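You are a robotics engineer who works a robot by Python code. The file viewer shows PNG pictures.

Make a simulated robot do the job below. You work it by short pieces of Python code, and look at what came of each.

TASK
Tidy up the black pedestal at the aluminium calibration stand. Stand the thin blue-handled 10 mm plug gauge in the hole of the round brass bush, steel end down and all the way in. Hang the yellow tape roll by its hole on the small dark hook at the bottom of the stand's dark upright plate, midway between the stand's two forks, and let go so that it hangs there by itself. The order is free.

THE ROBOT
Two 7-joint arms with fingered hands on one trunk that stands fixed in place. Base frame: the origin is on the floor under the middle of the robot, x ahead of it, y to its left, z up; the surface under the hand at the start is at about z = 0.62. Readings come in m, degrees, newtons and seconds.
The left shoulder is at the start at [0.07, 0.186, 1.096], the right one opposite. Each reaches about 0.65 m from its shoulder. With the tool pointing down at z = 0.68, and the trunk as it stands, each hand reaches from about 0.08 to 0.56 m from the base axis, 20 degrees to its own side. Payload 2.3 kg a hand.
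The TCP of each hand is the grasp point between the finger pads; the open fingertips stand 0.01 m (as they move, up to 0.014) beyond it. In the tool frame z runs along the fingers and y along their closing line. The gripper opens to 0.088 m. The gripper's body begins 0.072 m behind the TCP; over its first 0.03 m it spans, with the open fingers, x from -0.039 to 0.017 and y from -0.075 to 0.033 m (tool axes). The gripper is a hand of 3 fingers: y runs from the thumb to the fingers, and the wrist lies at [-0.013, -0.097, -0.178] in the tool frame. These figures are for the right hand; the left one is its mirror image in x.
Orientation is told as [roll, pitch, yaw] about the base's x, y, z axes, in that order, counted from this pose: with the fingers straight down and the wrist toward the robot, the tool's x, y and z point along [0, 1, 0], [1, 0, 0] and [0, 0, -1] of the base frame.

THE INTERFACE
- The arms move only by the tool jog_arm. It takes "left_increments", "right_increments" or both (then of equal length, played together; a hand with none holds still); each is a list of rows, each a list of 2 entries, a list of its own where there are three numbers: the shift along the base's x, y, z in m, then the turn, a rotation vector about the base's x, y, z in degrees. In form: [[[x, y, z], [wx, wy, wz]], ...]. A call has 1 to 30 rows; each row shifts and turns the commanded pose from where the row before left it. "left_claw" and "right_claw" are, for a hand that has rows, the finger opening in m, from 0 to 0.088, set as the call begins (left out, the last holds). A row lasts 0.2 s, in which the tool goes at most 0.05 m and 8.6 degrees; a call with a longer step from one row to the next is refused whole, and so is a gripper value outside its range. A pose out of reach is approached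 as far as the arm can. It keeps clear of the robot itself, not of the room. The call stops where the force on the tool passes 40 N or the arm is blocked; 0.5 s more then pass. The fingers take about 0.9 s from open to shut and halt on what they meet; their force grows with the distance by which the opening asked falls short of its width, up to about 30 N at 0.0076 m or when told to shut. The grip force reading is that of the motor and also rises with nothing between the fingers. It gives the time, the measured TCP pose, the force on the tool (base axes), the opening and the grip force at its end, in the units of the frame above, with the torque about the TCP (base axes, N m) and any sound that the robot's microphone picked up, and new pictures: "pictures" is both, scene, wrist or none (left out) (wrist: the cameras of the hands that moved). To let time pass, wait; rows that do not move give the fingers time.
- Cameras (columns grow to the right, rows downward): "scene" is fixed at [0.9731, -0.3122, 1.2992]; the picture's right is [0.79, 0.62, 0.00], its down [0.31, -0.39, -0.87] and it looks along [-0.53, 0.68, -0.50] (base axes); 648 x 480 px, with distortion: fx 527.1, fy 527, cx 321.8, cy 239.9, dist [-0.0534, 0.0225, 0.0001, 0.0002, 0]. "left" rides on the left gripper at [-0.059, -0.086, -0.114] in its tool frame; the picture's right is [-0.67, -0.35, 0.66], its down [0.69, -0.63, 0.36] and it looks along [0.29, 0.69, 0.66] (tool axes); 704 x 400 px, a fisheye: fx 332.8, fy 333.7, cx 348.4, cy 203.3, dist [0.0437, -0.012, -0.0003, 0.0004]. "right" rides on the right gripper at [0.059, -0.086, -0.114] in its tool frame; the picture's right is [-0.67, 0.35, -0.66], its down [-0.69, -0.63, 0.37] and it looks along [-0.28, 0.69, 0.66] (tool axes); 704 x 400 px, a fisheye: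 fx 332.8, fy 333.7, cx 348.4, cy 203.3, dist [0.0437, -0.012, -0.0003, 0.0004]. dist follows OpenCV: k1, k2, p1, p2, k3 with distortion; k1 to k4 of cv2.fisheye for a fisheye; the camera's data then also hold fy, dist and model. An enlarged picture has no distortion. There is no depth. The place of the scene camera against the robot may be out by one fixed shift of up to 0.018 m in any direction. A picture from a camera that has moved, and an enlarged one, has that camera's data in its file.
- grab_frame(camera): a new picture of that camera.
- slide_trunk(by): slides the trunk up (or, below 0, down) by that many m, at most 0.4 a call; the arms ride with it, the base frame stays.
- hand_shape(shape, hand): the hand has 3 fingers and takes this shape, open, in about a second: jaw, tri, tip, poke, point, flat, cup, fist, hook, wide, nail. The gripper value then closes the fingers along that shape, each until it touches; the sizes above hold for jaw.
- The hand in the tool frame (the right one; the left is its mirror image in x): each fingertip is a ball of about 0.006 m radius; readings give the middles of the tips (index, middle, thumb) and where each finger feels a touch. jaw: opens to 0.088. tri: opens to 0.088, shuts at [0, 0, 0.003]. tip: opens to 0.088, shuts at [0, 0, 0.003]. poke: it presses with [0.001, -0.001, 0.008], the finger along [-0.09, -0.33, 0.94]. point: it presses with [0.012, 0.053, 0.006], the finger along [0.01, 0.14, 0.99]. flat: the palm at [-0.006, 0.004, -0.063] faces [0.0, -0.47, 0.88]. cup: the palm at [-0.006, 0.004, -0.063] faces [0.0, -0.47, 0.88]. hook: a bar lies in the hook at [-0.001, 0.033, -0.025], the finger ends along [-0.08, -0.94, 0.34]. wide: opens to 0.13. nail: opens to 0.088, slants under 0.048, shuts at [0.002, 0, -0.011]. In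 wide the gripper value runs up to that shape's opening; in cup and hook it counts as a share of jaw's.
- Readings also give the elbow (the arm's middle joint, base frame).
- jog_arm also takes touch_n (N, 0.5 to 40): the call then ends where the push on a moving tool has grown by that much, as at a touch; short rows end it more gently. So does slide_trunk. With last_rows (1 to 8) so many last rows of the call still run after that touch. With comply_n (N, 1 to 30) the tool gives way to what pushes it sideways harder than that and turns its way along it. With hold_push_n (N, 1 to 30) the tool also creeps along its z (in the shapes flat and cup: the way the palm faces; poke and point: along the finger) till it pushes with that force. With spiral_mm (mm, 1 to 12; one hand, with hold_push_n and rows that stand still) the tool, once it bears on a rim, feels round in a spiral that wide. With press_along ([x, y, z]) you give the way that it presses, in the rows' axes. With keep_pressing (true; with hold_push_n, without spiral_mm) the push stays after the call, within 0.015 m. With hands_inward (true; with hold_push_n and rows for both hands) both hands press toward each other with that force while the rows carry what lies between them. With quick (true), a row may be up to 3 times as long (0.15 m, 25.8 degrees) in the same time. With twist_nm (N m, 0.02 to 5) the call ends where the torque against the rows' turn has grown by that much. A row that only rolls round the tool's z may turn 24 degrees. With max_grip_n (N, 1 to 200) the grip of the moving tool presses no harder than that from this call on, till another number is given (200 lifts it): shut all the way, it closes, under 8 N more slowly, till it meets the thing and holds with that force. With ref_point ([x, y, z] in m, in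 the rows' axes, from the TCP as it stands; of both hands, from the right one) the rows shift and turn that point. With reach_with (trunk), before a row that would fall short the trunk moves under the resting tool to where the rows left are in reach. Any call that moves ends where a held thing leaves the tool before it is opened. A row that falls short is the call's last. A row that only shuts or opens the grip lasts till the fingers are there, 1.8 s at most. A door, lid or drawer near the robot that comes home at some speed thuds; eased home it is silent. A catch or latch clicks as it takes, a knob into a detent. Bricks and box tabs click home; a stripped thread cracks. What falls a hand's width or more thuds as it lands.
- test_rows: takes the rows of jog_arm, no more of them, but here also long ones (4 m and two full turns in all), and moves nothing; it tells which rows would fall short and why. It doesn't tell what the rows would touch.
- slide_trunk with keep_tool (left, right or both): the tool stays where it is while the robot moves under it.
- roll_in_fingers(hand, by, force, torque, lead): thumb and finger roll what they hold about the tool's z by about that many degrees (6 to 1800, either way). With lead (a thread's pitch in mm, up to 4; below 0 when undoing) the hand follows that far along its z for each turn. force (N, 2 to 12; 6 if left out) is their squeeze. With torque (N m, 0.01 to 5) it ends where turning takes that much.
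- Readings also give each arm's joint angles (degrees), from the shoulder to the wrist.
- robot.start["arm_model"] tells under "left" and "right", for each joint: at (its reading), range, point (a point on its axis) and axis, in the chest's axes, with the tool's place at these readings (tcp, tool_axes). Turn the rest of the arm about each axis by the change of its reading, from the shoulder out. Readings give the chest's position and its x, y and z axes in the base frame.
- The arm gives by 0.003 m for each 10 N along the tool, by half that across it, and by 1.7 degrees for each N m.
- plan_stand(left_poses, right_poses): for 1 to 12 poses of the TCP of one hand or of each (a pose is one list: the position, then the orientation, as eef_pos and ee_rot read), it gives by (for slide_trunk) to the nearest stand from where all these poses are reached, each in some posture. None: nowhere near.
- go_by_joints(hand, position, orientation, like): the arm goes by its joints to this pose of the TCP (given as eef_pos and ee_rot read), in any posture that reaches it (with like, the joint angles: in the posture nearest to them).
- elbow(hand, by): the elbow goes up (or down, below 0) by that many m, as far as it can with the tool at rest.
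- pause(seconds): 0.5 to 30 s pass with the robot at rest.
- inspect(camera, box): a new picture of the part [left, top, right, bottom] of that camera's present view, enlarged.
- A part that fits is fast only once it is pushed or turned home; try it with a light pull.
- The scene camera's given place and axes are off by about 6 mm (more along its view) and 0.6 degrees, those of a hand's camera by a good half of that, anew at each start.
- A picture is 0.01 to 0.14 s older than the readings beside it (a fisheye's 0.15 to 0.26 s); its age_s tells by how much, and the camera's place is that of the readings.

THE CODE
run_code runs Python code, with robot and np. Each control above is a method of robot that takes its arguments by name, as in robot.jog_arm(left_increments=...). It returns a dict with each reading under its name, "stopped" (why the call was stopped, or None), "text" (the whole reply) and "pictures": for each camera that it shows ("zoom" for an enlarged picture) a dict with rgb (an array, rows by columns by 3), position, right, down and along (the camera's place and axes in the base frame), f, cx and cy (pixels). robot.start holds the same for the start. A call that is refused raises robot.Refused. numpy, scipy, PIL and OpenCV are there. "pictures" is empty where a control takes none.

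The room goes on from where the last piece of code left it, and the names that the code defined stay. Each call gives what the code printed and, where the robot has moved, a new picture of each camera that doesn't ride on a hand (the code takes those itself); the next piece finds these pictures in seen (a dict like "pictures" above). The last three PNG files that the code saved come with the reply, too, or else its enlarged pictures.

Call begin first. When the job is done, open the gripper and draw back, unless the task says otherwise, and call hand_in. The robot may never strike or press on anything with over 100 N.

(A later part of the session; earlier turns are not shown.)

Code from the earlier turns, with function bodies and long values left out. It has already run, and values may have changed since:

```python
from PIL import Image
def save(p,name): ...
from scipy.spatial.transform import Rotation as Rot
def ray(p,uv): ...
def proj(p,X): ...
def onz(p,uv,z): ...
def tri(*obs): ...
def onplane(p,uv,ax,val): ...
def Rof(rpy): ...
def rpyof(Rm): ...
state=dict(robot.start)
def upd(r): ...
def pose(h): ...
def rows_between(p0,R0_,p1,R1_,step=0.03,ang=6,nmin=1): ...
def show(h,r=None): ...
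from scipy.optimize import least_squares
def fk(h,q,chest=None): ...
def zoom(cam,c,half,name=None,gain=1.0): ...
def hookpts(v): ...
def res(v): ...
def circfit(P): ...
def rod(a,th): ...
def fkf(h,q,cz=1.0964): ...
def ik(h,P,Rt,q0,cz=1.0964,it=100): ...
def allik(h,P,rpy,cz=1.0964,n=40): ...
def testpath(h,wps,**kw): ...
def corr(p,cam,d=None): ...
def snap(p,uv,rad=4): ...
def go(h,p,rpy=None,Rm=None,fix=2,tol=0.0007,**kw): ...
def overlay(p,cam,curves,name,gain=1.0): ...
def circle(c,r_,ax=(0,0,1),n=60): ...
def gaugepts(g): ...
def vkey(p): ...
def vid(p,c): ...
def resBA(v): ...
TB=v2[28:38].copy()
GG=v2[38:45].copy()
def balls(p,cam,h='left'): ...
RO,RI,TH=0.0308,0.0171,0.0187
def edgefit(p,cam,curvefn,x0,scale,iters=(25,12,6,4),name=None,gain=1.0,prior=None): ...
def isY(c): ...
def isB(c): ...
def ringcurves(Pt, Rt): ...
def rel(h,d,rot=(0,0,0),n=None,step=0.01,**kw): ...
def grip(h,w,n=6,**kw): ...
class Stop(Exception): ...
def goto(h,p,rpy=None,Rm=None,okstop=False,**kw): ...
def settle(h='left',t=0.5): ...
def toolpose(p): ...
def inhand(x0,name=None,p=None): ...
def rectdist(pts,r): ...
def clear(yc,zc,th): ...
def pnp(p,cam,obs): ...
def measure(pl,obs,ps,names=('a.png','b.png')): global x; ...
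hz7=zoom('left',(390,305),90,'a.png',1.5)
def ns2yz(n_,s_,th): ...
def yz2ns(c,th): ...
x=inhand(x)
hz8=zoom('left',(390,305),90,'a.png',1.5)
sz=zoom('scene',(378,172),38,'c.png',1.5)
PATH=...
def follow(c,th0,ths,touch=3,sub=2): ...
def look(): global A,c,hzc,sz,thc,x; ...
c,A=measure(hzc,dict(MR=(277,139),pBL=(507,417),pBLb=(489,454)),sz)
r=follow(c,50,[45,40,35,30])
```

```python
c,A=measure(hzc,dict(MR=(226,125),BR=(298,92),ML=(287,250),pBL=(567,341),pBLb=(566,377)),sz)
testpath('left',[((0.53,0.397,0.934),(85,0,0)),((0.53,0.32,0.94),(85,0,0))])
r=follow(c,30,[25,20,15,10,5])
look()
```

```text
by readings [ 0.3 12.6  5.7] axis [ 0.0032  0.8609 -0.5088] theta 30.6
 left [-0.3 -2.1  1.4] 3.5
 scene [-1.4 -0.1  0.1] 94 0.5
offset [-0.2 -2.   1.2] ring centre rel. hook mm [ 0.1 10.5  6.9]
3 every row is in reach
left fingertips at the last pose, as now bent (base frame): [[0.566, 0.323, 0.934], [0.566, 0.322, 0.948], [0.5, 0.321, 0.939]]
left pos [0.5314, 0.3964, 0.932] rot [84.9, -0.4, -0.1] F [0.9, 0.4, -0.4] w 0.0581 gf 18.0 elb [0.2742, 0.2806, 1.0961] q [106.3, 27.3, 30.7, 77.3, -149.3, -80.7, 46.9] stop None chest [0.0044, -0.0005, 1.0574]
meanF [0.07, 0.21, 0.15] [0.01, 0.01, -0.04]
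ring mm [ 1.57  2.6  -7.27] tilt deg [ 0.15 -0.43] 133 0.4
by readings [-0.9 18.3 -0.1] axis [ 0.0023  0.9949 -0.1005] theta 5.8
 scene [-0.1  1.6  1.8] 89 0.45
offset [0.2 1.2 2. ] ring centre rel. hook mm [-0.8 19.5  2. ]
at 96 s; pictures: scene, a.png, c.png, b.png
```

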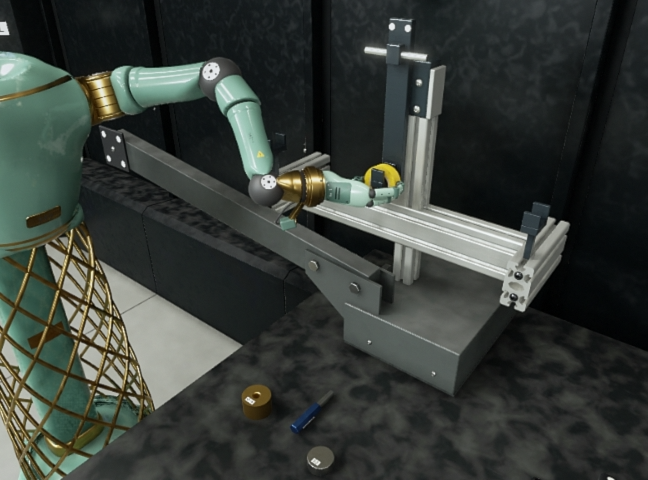

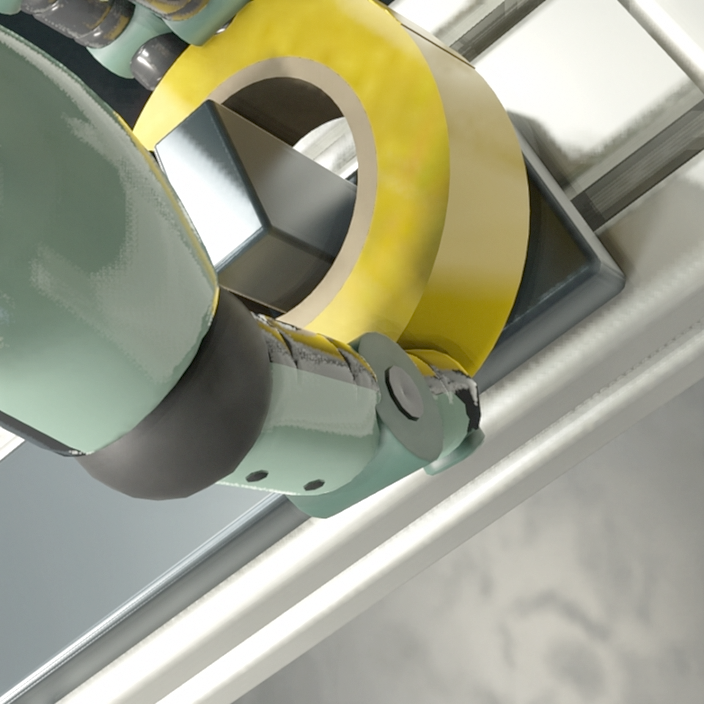

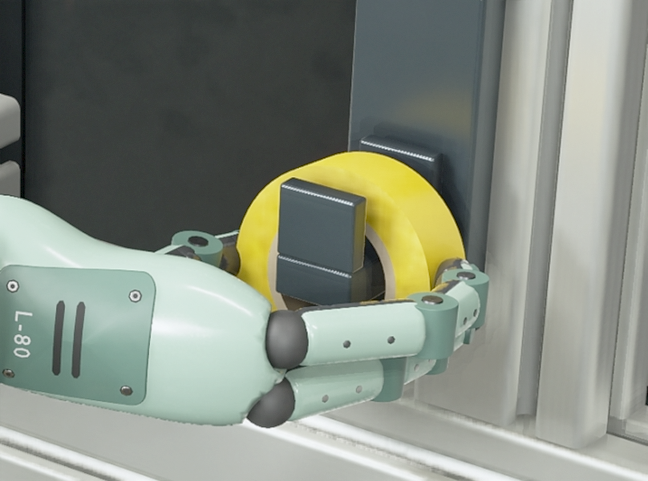

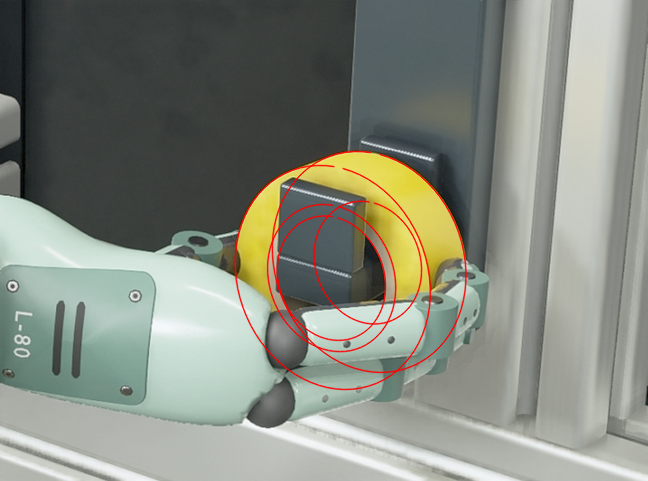

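```python
r=rel('left',[0.0005,0.0015,-0.0025],n=3,touch_n=2)
r=grip('left',0.070,n=4)
r=grip('left',0.088,n=4)
hzc=zoom('left',(375,295),100,'a.png',1.5)
sz=zoom('scene',(378,178),38,'c.png',1.5)
```

```text
left pos [0.5316, 0.399, 0.9295] rot [84.7, -0.3, -0.2] F [-0.7, 0.0, -0.9] w 0.0566 gf 18.3 elb [0.2773, 0.271, 1.0997] q [107.5, 24.8, 25.9, 76.7, -146.2, -78.4, 49.8] stop None chest [0.0056, -0.0001, 1.0569]
left pos [0.5319, 0.3992, 0.929] rot [84.6, -0.3, -0.1] F [0.6, -0.3, 0.9] w 0.073 gf 0.1 elb [0.28, 0.2729, 1.0994] q [107.4, 24.8, 25.9, 76.6, -146.2, -78.4, 49.8] stop None chest [0.0057, -0.0, 1.0569]
[[-0.0052, 0.0397, 0.0037], [0.0096, 0.0412, 0.0025], [-0.0002, -0.0421, 0.0033]] []
left pos [0.5319, 0.3991, 0.929] rot [84.6, -0.3, -0.1] F [0.1, -0.5, -1.1] w 0.08 gf 0.1 elb [0.2769, 0.2747, 1.1002] q [107.4, 24.8, 25.9, 76.6, -146.2, -78.4, 49.8] stop None chest [0.0057, -0.0, 1.0569]
[[-0.0055, 0.0506, 0.0022], [0.0094, 0.0504, 0.003], [0.0001, -0.0496, 0.0013]] []
at 105 s; pictures: scene, a.png, c.png
```

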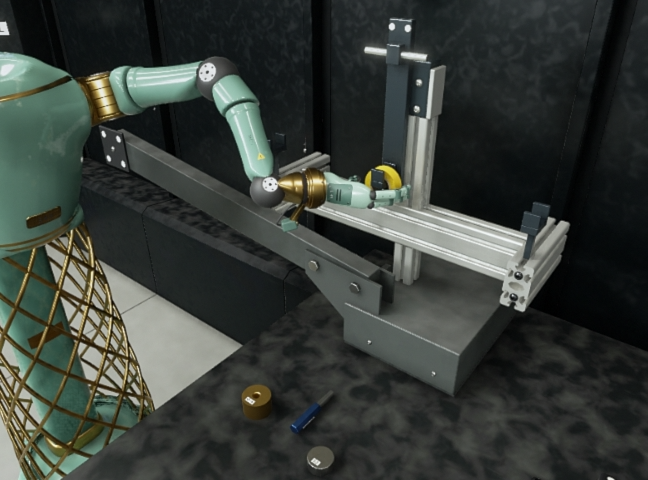

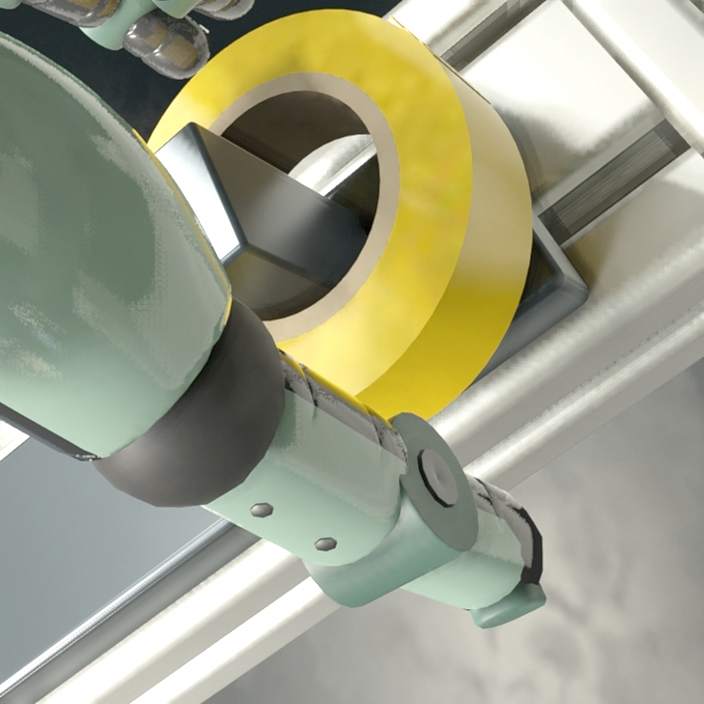

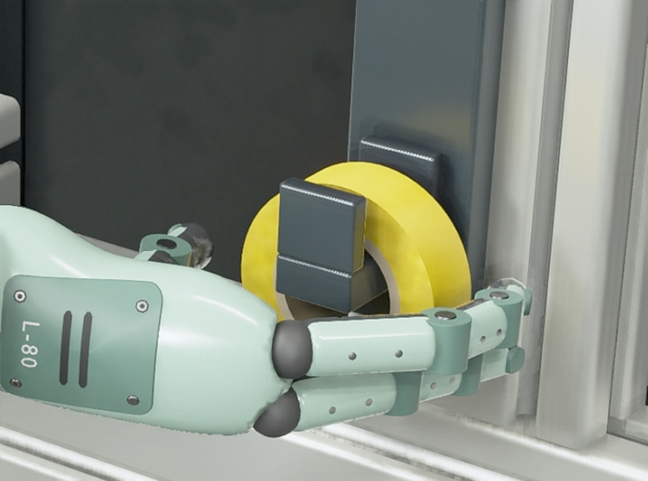

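```python
r=rel('left',[0,-0.07,0.005],step=0.01,touch_n=4)
testpath('left',[((0.52,0.27,0.94),(40,0,0)),((0.50,0.16,0.88),(0,0,0))])
sz=zoom('scene',(378,178),38,'c.png',1.5)
def Rins(Rpick,yaw):  # tool orientation that stands the gauge (along +y at the pick) steel end down
    return Rot.from_euler('z',yaw,degrees=True).as_matrix()@Rot.from_euler('x',-90,degrees=True).as_matrix()@Rpick
for phi in (0,20):
  for cz in (0.88,):
    print('pick',phi,cz); allik('left',(0.581,0.122,0.632),(phi,-5,0),cz,n=25)
    for yaw in (0,40,70):
        print(' ins yaw',yaw); allik('left',(0.5017,0.0989,0.70),Rins(Rof((phi,-5,0)),yaw),cz,n=25)
```

```text
left pos [0.5317, 0.3269, 0.9336] rot [84.7, -0.3, -0.1] F [-0.3, -1.0, 0.2] w 0.08 gf 0.0 elb [0.2894, 0.2345, 1.1034] q [107.0, 14.7, 30.0, 77.4, -138.4, -86.6, 48.8] stop None chest [0.0058, -0.0006, 1.0569]
6 every row is in reach
left fingertips at the last pose, as now bent (base frame): [[0.549, 0.156, 0.878], [0.549, 0.171, 0.877], [0.449, 0.161, 0.879]]
pick 0 0.88
    [104. -23. -29.  59.  76. -16. -42.] elbow [0.288 0.109 0.91 ]
    [107.  -4.   8.  59. -59. -11.  58.] elbow [0.299 0.168 0.924]
    [ 103.    7.   31.   59.   88.   23. -110.] elbow [0.301 0.205 0.911]
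    [  95.   16.   54.   59. -108.  -35.   65.] elbow [0.3   0.231 0.886]
    [  72.   20.  105.   59. -138.  -56.   46.] elbow [0.288 0.245 0.814]
    [  65.   17.  120.   59.   33.   61. -141.] elbow [0.282 0.236 0.794]
 ins yaw 0
    [  84.  -13.  -44.   75.  158. -103.  -49.] elbow [0.298 0.152 0.84 ]
    [ 95.  11.  -6.  75. 121. -84. -70.] elbow [0.3   0.232 0.876]
    [ 96.  15.  -0.  75. -65.  80. 108.] elbow [0.297 0.246 0.877]
    [ 60.  48.  88.  75.  43. -33. -62.] elbow [0.221 0.342 0.793]
    [  47.   47.  110.   75. -164.   28.  135.] elbow [0.206 0.339 0.766]
    [ 42.  45. 119.  75.   4. -27. -36.] elbow [0.2   0.335 0.755]
    [ 35.  41. 133.  75. 162.  28. 159.] elbow [0.192 0.326 0.737]
 ins yaw 40
    [100. -21. -10. 106.  11.  93. 105.] elbow [0.29  0.109 0.894]
    [  96.   16.   22.  106.  161.  -90. -115.] elbow [0.298 0.241 0.882]
    [ 89.  28.  37. 106. -29.  84.  51.] elbow [0.282 0.283 0.856]
    [  33.   41.  113.  106.  131.  -50. -171.] elbow [0.182 0.323 0.728]
    [ 32.  41. 115. 106. -49.  49.   8.] elbow [0.18  0.322 0.726]
    [ 16.  31. 138. 106. 131. -36. 171.] elbow [0.145 0.294 0.688]
 ins yaw 70
    [ 100.  -23.   12.   96. -134.  -93.  -98.] elbow [0.284 0.094 0.894]
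    [100. -22.  14.  96.  45.  94.  81.] elbow [0.286 0.098 0.894]
    [ 57.  21.  81.  96. -30. 104.  16.] elbow [0.26  0.247 0.756]
    [  49.   21.   91.   96.  142.  -99. -171.] elbow [0.243 0.249 0.735]
pick 20 0.88
    [ 102.  -22.  -12.   49.  140.   24. -128.] elbow [0.288 0.105 0.9  ]
    [102. -16.   4.  49. -64. -30.  61.] elbow [0.294 0.124 0.903]
    [  97.   -1.   39.   49.   78.   46. -115.] elbow [0.303 0.167 0.888]
    [  87.    6.   68.   49. -126.  -58.   58.] elbow [0.303 0.189 0.858]
    [  72.    7.  105.   49. -155.  -69.   44.] elbow [0.295 0.193 0.813]
    [  58.   -2.  144.   49.   -6.   71. -155.] elbow [0.279 0.165 0.775]
 ins yaw 0
    [  33.  -11. -147.   88. -136.  -86.    9.] elbow [0.214 0.155 0.699]
    [  33.  -12. -146.   88.   43.   87. -172.] elbow [0.215 0.152 0.7  ]
    [104.  -8. -29.  88. 132. -84. -68.] elbow [0.3   0.165 0.915]
    [  90.   50.   56.   88. -114.   20.  100.] elbow [0.237 0.35  0.866]
    [ 82.  52.  68.  88.  50. -15. -69.] elbow [0.228 0.356 0.849]
    [ 69.  54.  88.  88.   5. -10. -33.] elbow [0.217 0.359 0.823]
    [ 44.  49. 127.  88. -68. -21.  25.] elbow [0.198 0.348 0.77 ]
 ins yaw 40
    [ 85.  43.  61. 116. -12.  67.  11.] elbow [0.254 0.328 0.852]
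    [ 50.  46. 103. 116. -15.  61. -18.] elbow [0.212 0.338 0.772]
    [ 18.  27. 147. 116. -12.  53. -58.] elbow [0.156 0.281 0.686]
 ins yaw 70
    [117. -23.  17. 106.  54.  73.  67.] elbow [0.27  0.092 0.953]
    [ 117.  -23.   17.  106. -126.  -73. -113.] elbow [0.27  0.092 0.953]
    [  54.   23.   98.  106.  163. -104.  169.] elbow [0.255 0.255 0.754]
    [ 47.  21. 106. 106. -24. 101. -18.] elbow [0.242 0.25  0.734]
at 111 s; pictures: scene, c.png
```

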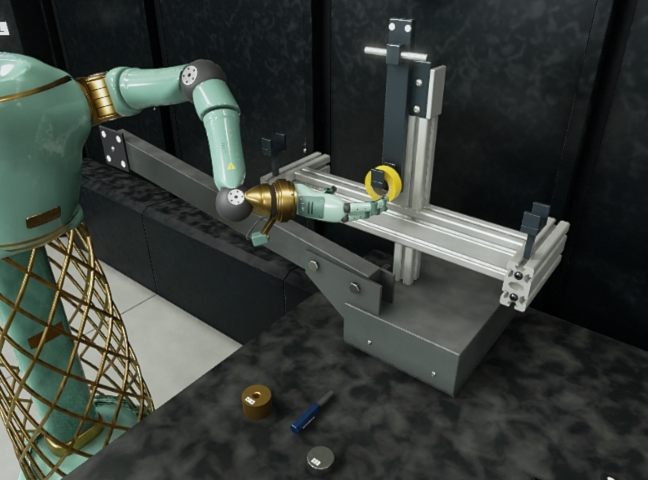

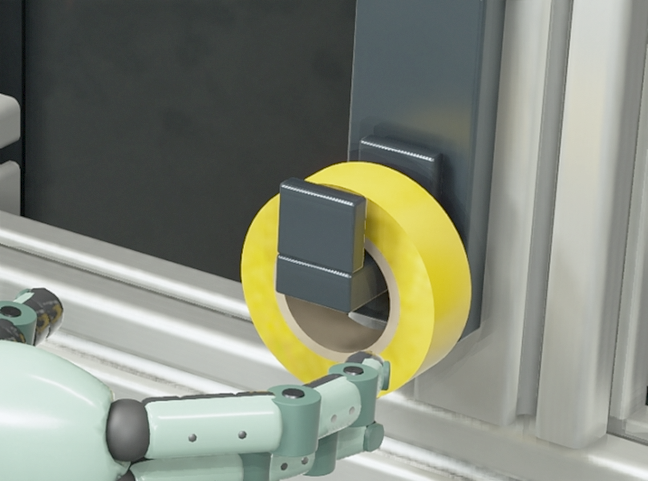

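```python
r=goto('left',[0.52,0.27,0.94],[40,0,0],step=0.02,ang=4)
r=goto('left',[0.55,0.14,0.90],[0,0,0],step=0.02,ang=4,left_claw=0.034)
r=upd(robot.slide_trunk(by=-0.08,touch_n=10)); show('left'); show('right')
```

```text
left pos [0.5192, 0.2705, 0.94] rot [40.1, 0.1, 0.0] F [0.2, -0.3, -0.5] w 0.08 gf 0.0 elb [0.2531, 0.2885, 1.1474] q [121.1, 30.7, 49.0, 87.9, -116.6, -72.1, 47.8] stop None chest [0.0055, -0.001, 1.0558]
left pos [0.5495, 0.1403, 0.9017] rot [0.1, 0.1, -0.4] F [0.4, 0.6, -0.9] w 0.0326 gf 0.1 elb [0.2754, 0.2737, 1.1083] q [107.2, 28.1, 66.4, 73.7, -100.1, -53.9, 52.3] stop None chest [0.0059, -0.0014, 1.0559]
left pos [0.5503, 0.1411, 0.8212] rot [0.1, 0.0, -0.4] F [-0.4, 0.6, -0.3] w 0.0326 gf 0.2 elb [0.2763, 0.2785, 1.0291] q [106.6, 28.2, 67.0, 73.6, -100.8, -54.0, 52.3] stop None chest [0.0059, -0.0003, 0.9789]
right pos [0.398, -0.1988, 0.9283] rot [0.2, -0.2, 0.2] F [-0.5, 0.3, -0.6] w 0.0876 gf 0.0 elb [0.1453, -0.3652, 1.1028] q [155.5, 54.6, 46.0, 119.8, 94.4, 64.4, -122.1] stop None chest [0.0059, -0.0003, 0.9789]
at 125 s; pictures: scene
```

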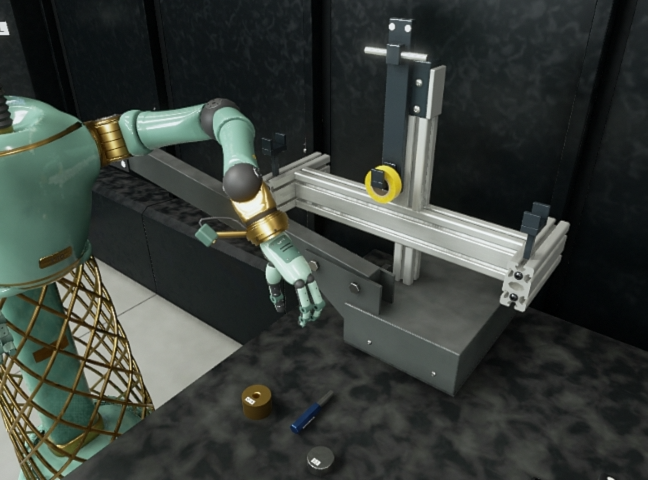

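```python
r=goto('left',[0.578,0.123,0.80],[0,0,0],step=0.02)
r=upd(robot.slide_trunk(by=-0.08,touch_n=10)); show('left')
testpath('left',[((0.581,0.123,0.67),(0,0,0)),((0.581,0.123,0.628),(0,0,0))])
r=goto('left',[0.581,0.123,0.672],[0,0,0],step=0.01)
settle(); print(state['left_fingertips'])
gz5=zoom('left',(420,270),120,'a.png',1.3)
sz=zoom('scene',(305,395),55,'c.png',1.3)
```

```text
left pos [0.5775, 0.1229, 0.7982] rot [0.3, 0.2, 0.1] F [-0.7, -0.7, -0.2] w 0.0326 gf 0.0 elb [0.2928, 0.2388, 1.0108] q [100.4, 18.3, 67.4, 57.0, -97.5, -51.1, 46.6] stop None chest [0.0056, -0.0012, 0.9789]
left pos [0.5783, 0.1232, 0.7201] rot [0.3, 0.1, 0.1] F [0.2, 0.2, -0.8] w 0.0326 gf 0.1 elb [0.2908, 0.2376, 0.9277] q [100.1, 18.3, 68.1, 56.6, -97.9, -51.3, 46.3] stop None chest [0.0047, -0.0002, 0.8991]
2 every row is in reach
left fingertips at the last pose, as now bent (base frame): [[0.603, 0.118, 0.624], [0.603, 0.132, 0.624], [0.556, 0.122, 0.624]]
left pos [0.5783, 0.1243, 0.6708] rot [-0.2, -0.3, 0.1] F [-0.3, 0.1, -0.4] w 0.0326 gf 0.0 elb [0.2936, 0.2318, 0.9035] q [94.0, 16.7, 64.7, 53.5, -100.4, -44.2, 48.9] stop None chest [0.0048, -0.0002, 0.8991]
[[-0.0051, 0.0224, 0.0031], [0.0098, 0.0228, 0.0028], [-0.0008, -0.0243, 0.0028]]
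at 133 s; pictures: scene, a.png, c.png
```

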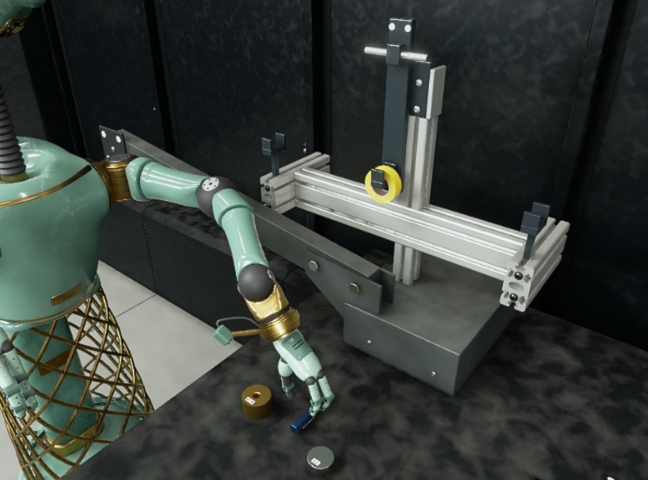

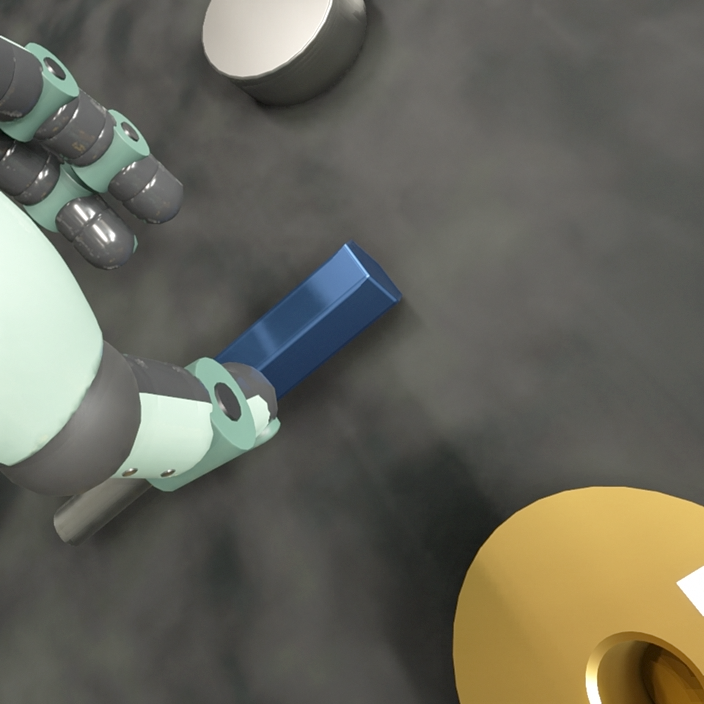

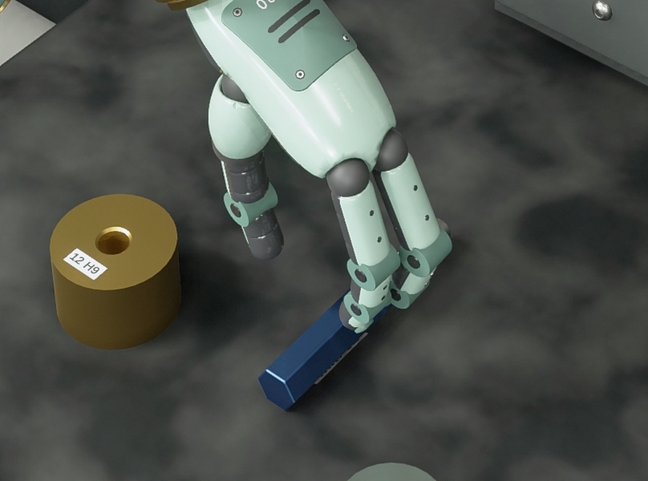

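```python
GP=gaugepts(GG)
def shiftfit(p,obs,bush=None):
    q0=corr(p,'left')
    def mk(d):
        q=dict(q0); Rr=Rot.from_rotvec(d[3:]).as_matrix(); q['position']=q0['position']+d[:3]
        for k in('right','down','along'): q[k]=Rr@q0[k]
        return q
    def f(d):
        q=mk(d); out=[]
        for k,uv in obs.items(): out+=list((proj(q,GP[k])[0]-uv)/(4 if k=='tip' else 1.5))
        for uv in bush or []:
            X=onz(q,uv,TB[8]); out.append((np.hypot(X[0]-TB[6],X[1]-TB[7])-TB[9])/0.0002)
        return np.r_[out,d[:3]/0.003,d[3:]/0.003]
    s_=least_squares(f,np.zeros(6),x_scale=0.001); d=s_.x; print('shift',d,np.round(s_.fun,1))
    P,Rt=toolpose(p); Rr=Rot.from_rotvec(d[3:]).as_matrix()
    return q0['position']+d[:3]+Rr@(P-q0['position']),Rr@Rt
Pt,Rtt=shiftfit(gz5,dict(eft=(350,241),ent=(368,275),ens=(397,301),enb=(403,296),tip=(64,530)),[snap(gz5,u) for u in [(610,486),(453,650),(490,535)]])
print(Pt,rpyof(Rtt),state['left_eef_pos'])
```

```text
shift [ 0.0014 -0.0012  0.0032 -0.0013 -0.002   0.0006] [-2.3  1.8  1.1 -0.4  1.  -0.5 -0.6 -1.7  1.1 -0.3  0.1 -0.1  0.6  0.5
 -0.4  1.1 -0.4 -0.7  0.2]
[0.5807 0.1238 0.6726] [-0.3305 -0.393   0.285 ] [0.5782, 0.1245, 0.6709]
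at 133 s; pictures: none, as the robot has not moved
```

```python
r=rel('left',[0.0014,0,-0.033],step=0.005,touch_n=3)
r=rel('left',[0,0,-0.012],step=0.001,touch_n=1.5); print(r['text'][:900])
settle(); print(state['left_mean force'],state['left_fingertips'])
gz6=zoom('left',(400,270),110,'a.png',1.3)
sz=zoom('scene',(305,405),40,'c.png',1.3)
```

```text
left pos [0.582, 0.1232, 0.6373] rot [-0.1, -0.2, 0.1] F [0.0, -0.3, 0.2] w 0.0326 gf 0.0 elb [0.2963, 0.2199, 0.8872] q [89.2, 14.0, 63.1, 48.0, -100.6, -40.0, 48.4] stop None chest [0.0047, -0.0003, 0.8991]
left pos [0.5817, 0.1228, 0.6302] rot [-0.1, -0.2, 0.1] F [-0.6, 0.1, 0.9] w 0.0326 gf 0.0 elb [0.2944, 0.218, 0.8789] q [87.9, 13.2, 62.8, 46.5, -100.6, -39.0, 48.4] stop stopped in row 10 (left hand): the force on the tool changed by as much as was asked; the commanded pose now lies on the row's line, as far along as the tool got chest [0.0046, -0.0003, 0.8991]
clock: 137.5
left_eef_pos: [0.5817, 0.1228, 0.6302]
left_ee_rot: [-0.1, -0.2, 0.1]
left_wrist_force: [-0.6, 0.1, 0.9]
left_torque: [-0.04, 0.01, 0.05]
left_gripper_width: 0.0326
left_finger_force: 0.0
left_shape: jaw
left_fingertips: [[-0.0051, 0.0224, 0.0031], [0.0098, 0.0228, 0.0028], [-0.0008, -0.0243, 0.0028]]
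left_touch: [-, -, [-0.0029, -0.0268, 0.0103]]
left_joint angles: [87.9, 13.2, 62.8, 46.5, -100.6, -39.0, 48.4]
left_elbow: [0.2944, 0.218, 0.8789]
right_eef_pos: [0.3992, -0.1998, 0.8479]
right_ee_rot: [0.2, -0.2, 0.2]
right_wrist_force: [-0.1, -0.1, -0.1]
right_torque: [0.02, -0.01, -0.01]
right_gripper_width: 0.0876
right_finger_force: 0.1
right_shape: jaw
right_fingertips: [[0.0045, 0.0489, 0.0023], [-0.009, 0.0498, 0.0028], [0.0012, -0.0503, 0.0014]]
right_joint angles: [155.3, 54.4, 45.8, 119.6, 94.4, 64.1, -122.0]
right_elbow: [0.1467, -0.3623, 1.0281]
left joints allow 
[-0.16, 0.39, 0.97] [[-0.0051, 0.0224, 0.0031], [0.0098, 0.0228, 0.0028], [-0.0008, -0.0243, 0.0028]]
at 138 s; pictures: scene, a.png, c.png
```

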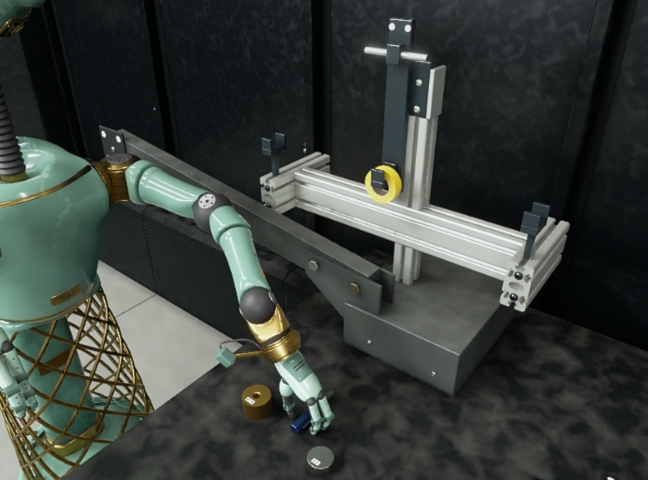

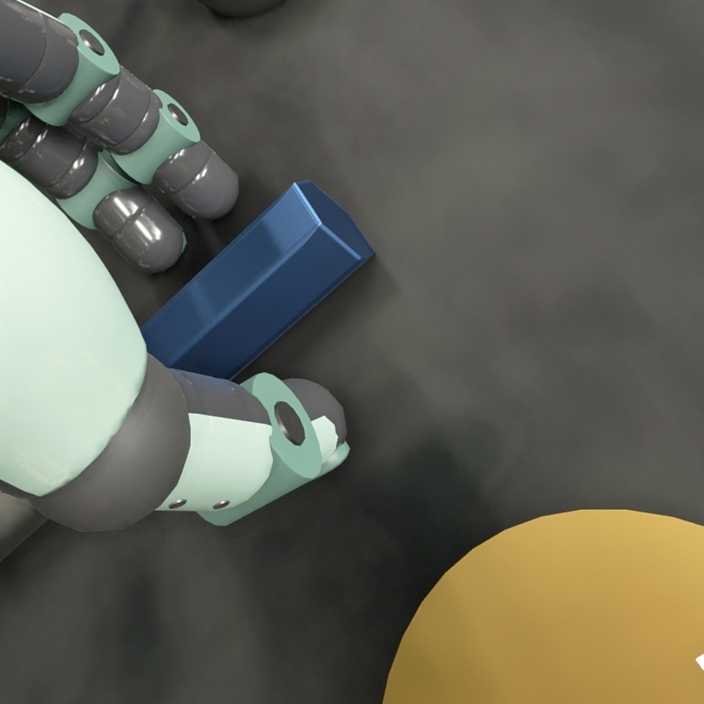

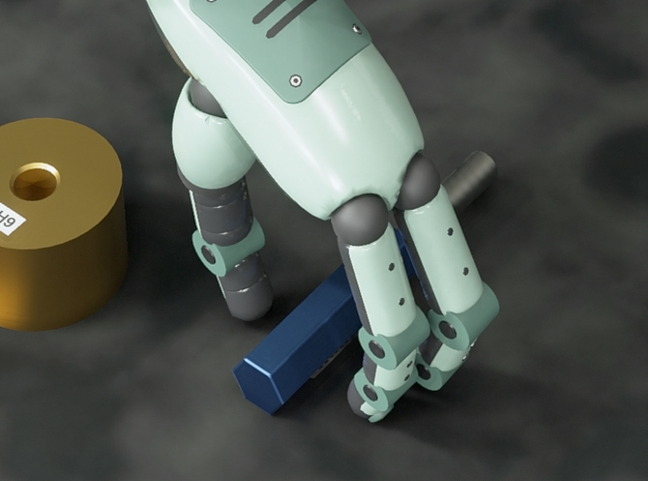

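```python
r=rel('left',[0,0,0.0003])
r=grip('left',0.0,n=8,max_grip_n=7)
print(state['left_mean force'])
gz7=zoom('left',(400,270),110,'a.png',1.3)
sz=zoom('scene',(305,405),40,'c.png',1.3)
```

```text
left pos [0.5818, 0.1228, 0.6301] rot [-0.1, -0.3, 0.1] F [0.1, 0.2, 0.2] w 0.035 gf 0.1 elb [0.2981, 0.2198, 0.8792] q [87.9, 13.2, 62.7, 46.5, -100.7, -39.0, 48.5] stop None chest [0.0047, -0.0003, 0.8991]
left pos [0.5817, 0.1228, 0.6304] rot [-0.2, -0.3, 0.1] F [0.5, -0.4, 1.4] w 0.0116 gf 6.8 elb [0.2981, 0.2198, 0.8792] q [87.9, 13.2, 62.7, 46.5, -100.6, -39.0, 48.5] stop None chest [0.0044, -0.0003, 0.8991]
[[-0.0055, 0.0103, 0.0045], [0.0101, 0.0119, 0.0025], [0.0003, -0.0136, 0.0015]] ['left_touch: [[-0.0045, 0.0083, 0.0038], [0.0098, 0.0075, 0.0008], [-0.0005, -0.0094, 0.0015]]']
[-0.18, -0.15, 0.94]
at 141 s; pictures: scene, a.png, c.png
```

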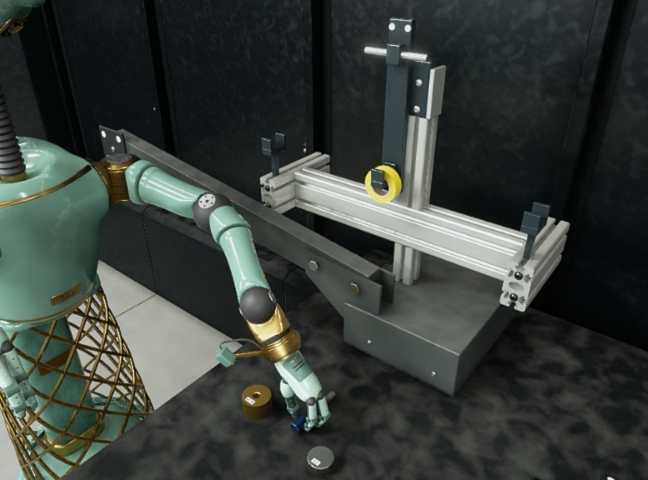

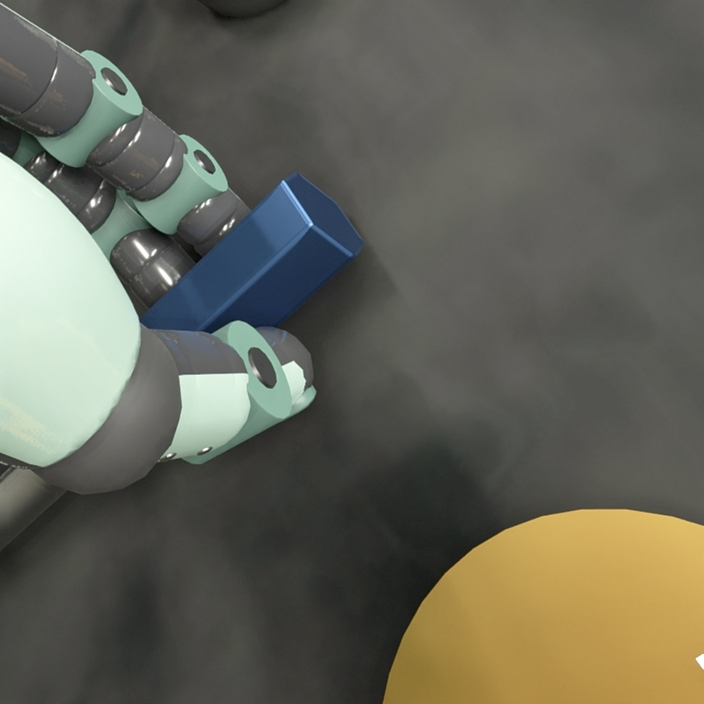

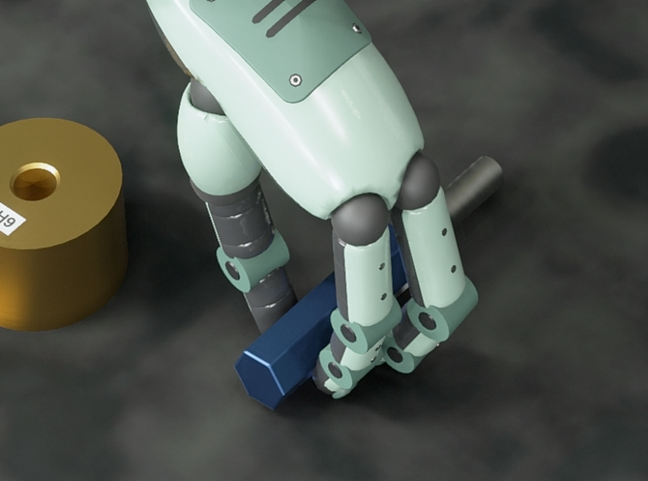

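```python
r=grip('left',0.0,n=4,max_grip_n=14)
r=rel('left',[0,0,0.015],step=0.004)
gz8=zoom('left',(400,270),110)
rows=[[[0,0,0.015],[0,0,0]],[[0,0,-0.015],[0,0,0]],[[0,0.015,0],[0,0,0]],[[0,-0.015,0],[0,0,0]]]*2
r=upd(robot.jog_arm(left_increments=rows)); settle(t=1.5); show('left'); print(state['left_fingertips'],state.get('left_touch'),state['left_mean force'])
gz9=zoom('left',(400,270),110)
Image.fromarray(np.hstack([gz8['rgb'],gz9['rgb']])).save('a.png')
gz10=zoom('left',(330,280),118,'b.png',1.3)
sz=zoom('scene',(305,400),40,'c.png',1.3)
```

```text
left pos [0.5819, 0.1228, 0.63] rot [-0.1, -0.2, 0.1] F [0.1, -0.7, 0.4] w 0.0081 gf 5.8 elb [0.2964, 0.2168, 0.8807] q [87.9, 13.2, 62.7, 46.5, -100.7, -39.0, 48.6] stop None chest [0.0048, -0.0003, 0.8991]
[[-0.0042, 0.0039, 0.0014], [0.0091, 0.008, 0.0018], [-0.0004, -0.0049, 0.0004]] ['left_touch: [[-0.0049, 0.0088, -0.0142], -, [0.0007, -0.0068, -0.0168]]']
left pos [0.5813, 0.1232, 0.6456] rot [-0.2, -0.3, 0.1] F [0.1, -1.2, -0.2] w 0.0066 gf 9.8 elb [0.2954, 0.2266, 0.8925] q [90.7, 14.5, 62.5, 49.5, -100.0, -40.6, 49.0] stop None chest [0.0048, -0.0002, 0.8991]
left pos [0.5826, 0.1231, 0.6532] rot [-0.1, -0.2, 0.1] F [0.1, 0.6, -0.4] w 0.0001 gf 13.9 elb [0.2989, 0.2233, 0.8964] q [92.4, 14.3, 60.9, 49.7, -97.5, -40.7, 48.2] stop None chest [0.0047, -0.0003, 0.8991]
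[[-0.0031, 0.0021, 0.0035], [0.008, 0.0035, 0.0026], [0.0024, -0.0017, 0.0003]] [[-0.0051, 0.0089, -0.0153], [0.0112, 0.0069, -0.0026], [0.0, -0.0064, -0.017]] [0.01, 0.03, 0.08]
at 147 s; pictures: scene, a.png, b.png, c.png
```

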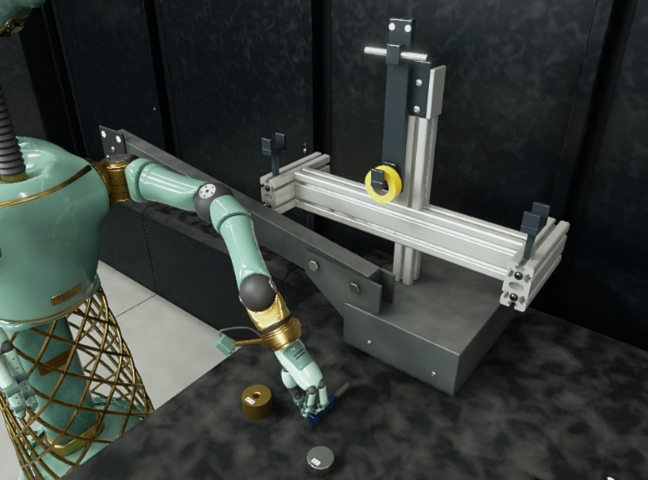

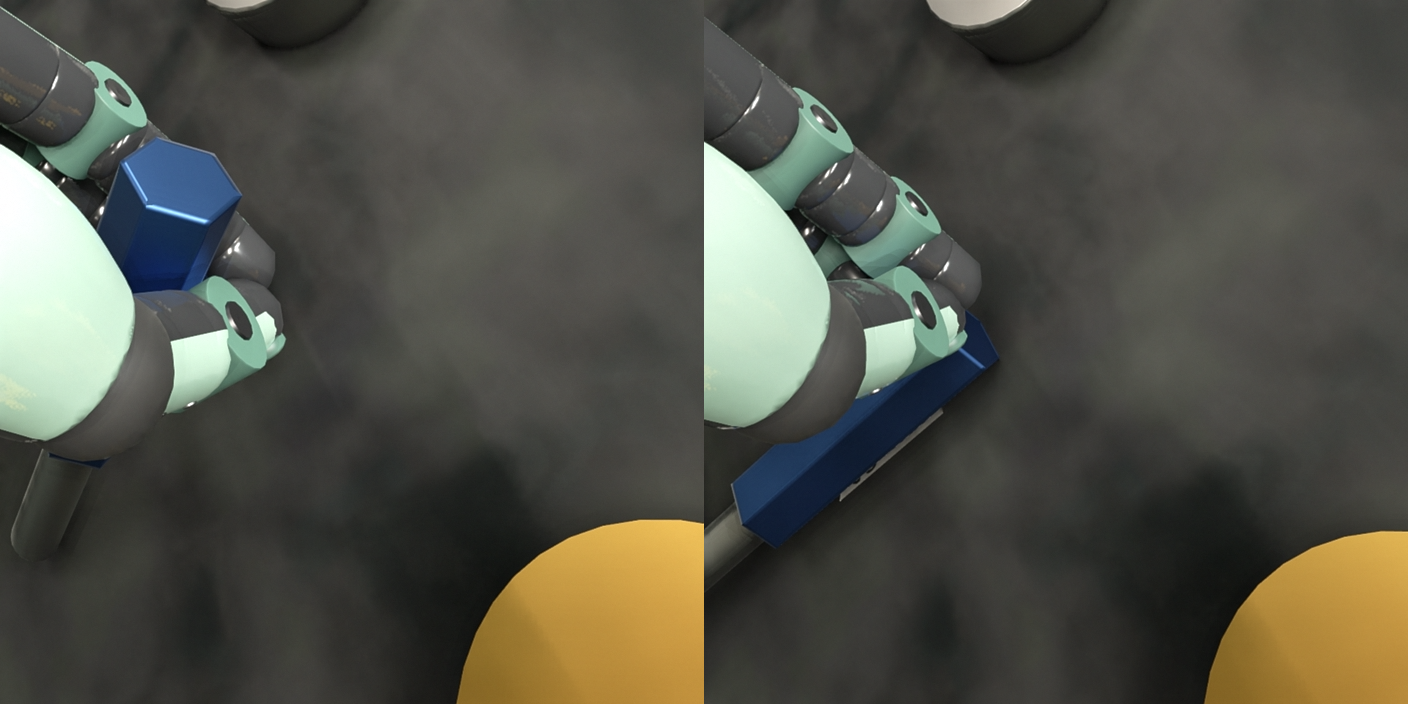

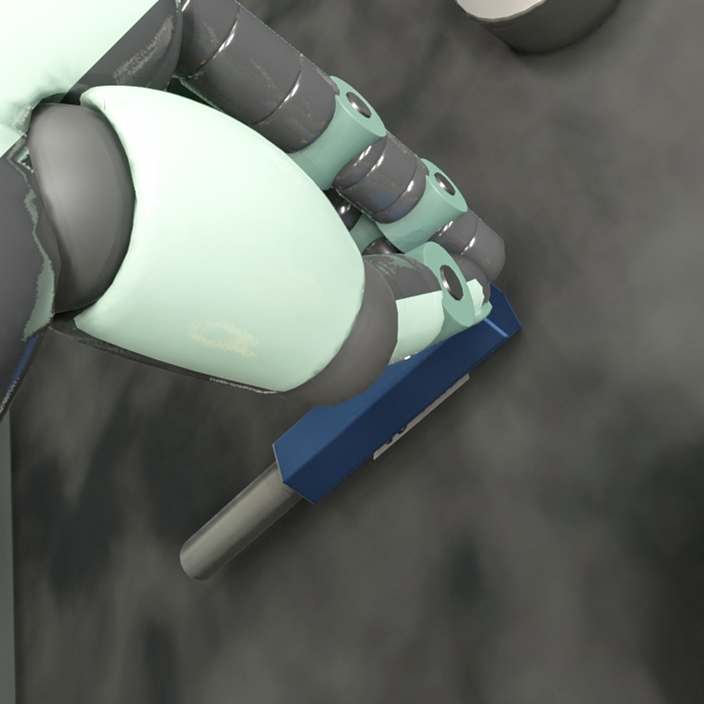

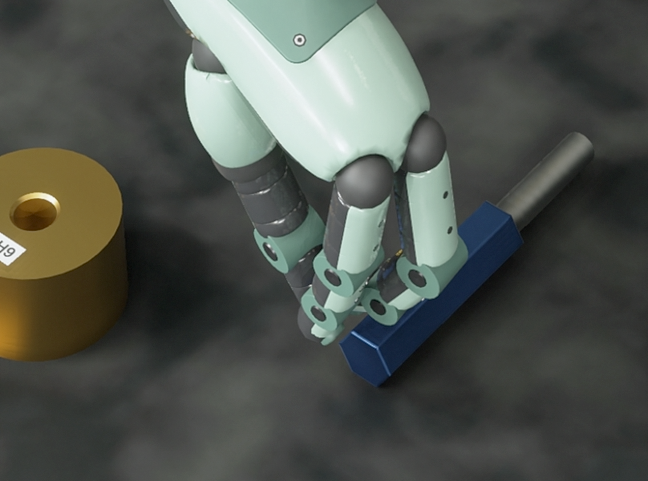

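```python
r=goto('left',[0.586,0.15,0.675],[0,-11,0],step=0.01,ang=3,left_claw=0.026)
settle(); print(state['left_fingertips'])
gz11=zoom('left',(400,270),125,'a.png',1.3)
sz=zoom('scene',(305,400),62,'c.png',1.3)
```

```text
left pos [0.5868, 0.1508, 0.6747] rot [0.1, -11.0, 0.1] F [0.4, 0.0, -0.2] w 0.0267 gf 0.0 elb [0.2855, 0.2606, 0.9176] q [99.0, 24.3, 54.4, 69.0, -122.5, -34.5, 74.8] stop None chest [0.0046, 0.0001, 0.8991]
[[-0.0047, 0.0193, 0.003], [0.0099, 0.0195, 0.0037], [0.0, -0.0199, 0.0027]]
at 149 s; pictures: scene, a.png, c.png
```

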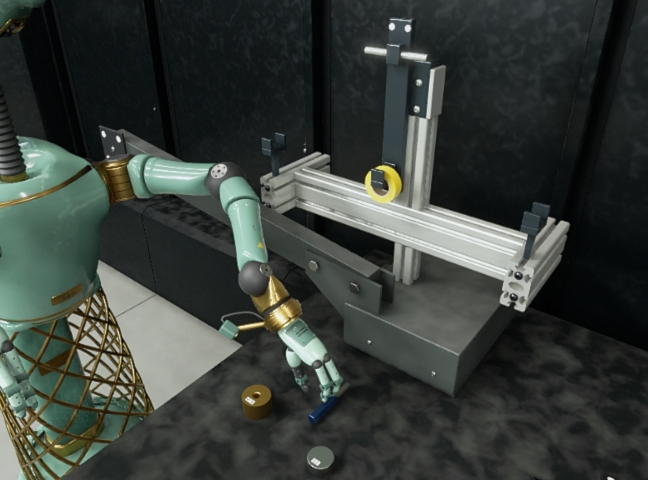

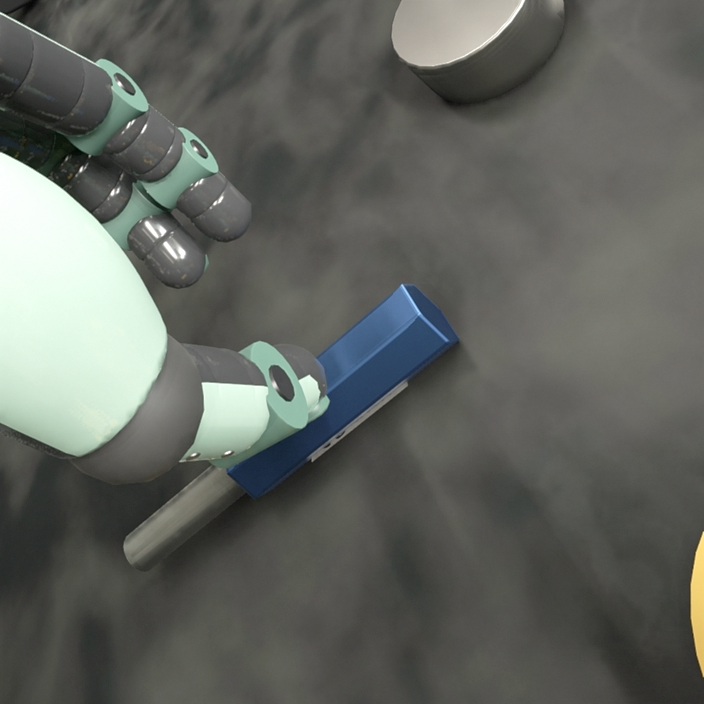

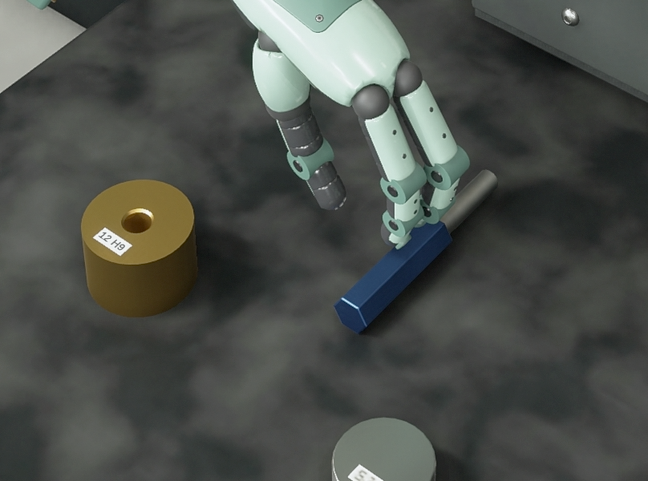

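```python
def refit_gauge(ps,obs):
    global GG,GP
    q=corr(ps,'scene')
    def f(u):
        g=GG.copy(); g[0],g[1],g[3]=u; P=gaugepts(g)
        return np.concatenate([(proj(q,P[k])[0]-uv)/(2 if k=='tip' else 1) for k,uv in obs.items()])
    s_=least_squares(f,[GG[0],GG[1],GG[3]],x_scale=[.001,.001,.01]); GG[0],GG[1],GG[3]=s_.x; GP=gaugepts(GG); print(GG,np.round(s_.fun,1))
refit_gauge(sz,dict(ens=(334,305),ent=(342,297),eft=(358,308),efs=(367,326),efb=(359,334),enb=(343,323),sft=(444,224),sfs=(452,238),tip=(490,177)))
Pt,Rtt=shiftfit(gz11,dict(eft=(403,284),ent=(421,314),ens=(453,344),enb=(459,341),snt=(227,470),sns=(248,496),tip=(135,556)),[snap(gz11,(691,605))])
print(Pt,rpyof(Rtt),state['left_eef_pos'])
```

```text
[ 0.5914  0.1308  0.6313 -0.0046  0.0086  0.0592  0.0988] [ 0.5  0.2  0.3  0.8  0.5  0.  -0.3 -0.3 -0.3 -1.1 -0.3 -0.3  0.1 -1.2
 -0.2  1.8 -0.6  0.4]
shift [ 0.0015 -0.0009  0.0026 -0.0045 -0.0012  0.0059] [-0.1  0.4 -0.4 -0.6 -2.2 -1.7  0.  -1.3 -0.7  2.   3.3  1.6  0.2 -0.6
  0.2  0.5 -0.3  0.9 -1.5 -0.4  2. ]
[0.5863 0.1495 0.677 ] [ -0.1808 -11.2519   0.5962] [0.5855, 0.1507, 0.6747]
at 149 s; pictures: none, as the robot has not moved
```

```python
r=rel('left',[0.591-Pt[0],0.163-Pt[1],-0.025],step=0.006,left_claw=0.022)
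settle(); print(state['left_fingertips'])
gz12=zoom('left',(400,270),115,'a.png',1.3)
sz=zoom('scene',(320,395),40,'c.png',1.3)
```

```text
left pos [0.5884, 0.1657, 0.65] rot [0.0, -11.0, 0.1] F [-0.5, -0.3, -0.2] w 0.0224 gf 0.2 elb [0.2876, 0.2625, 0.9042] q [94.9, 24.5, 53.4, 64.9, -124.4, -30.2, 75.0] stop None chest [0.0047, 0.0002, 0.8991]
[[-0.0049, 0.0175, 0.0038], [0.0099, 0.0174, 0.0031], [0.0002, -0.018, 0.0009]]
at 151 s; pictures: scene, a.png, c.png
```

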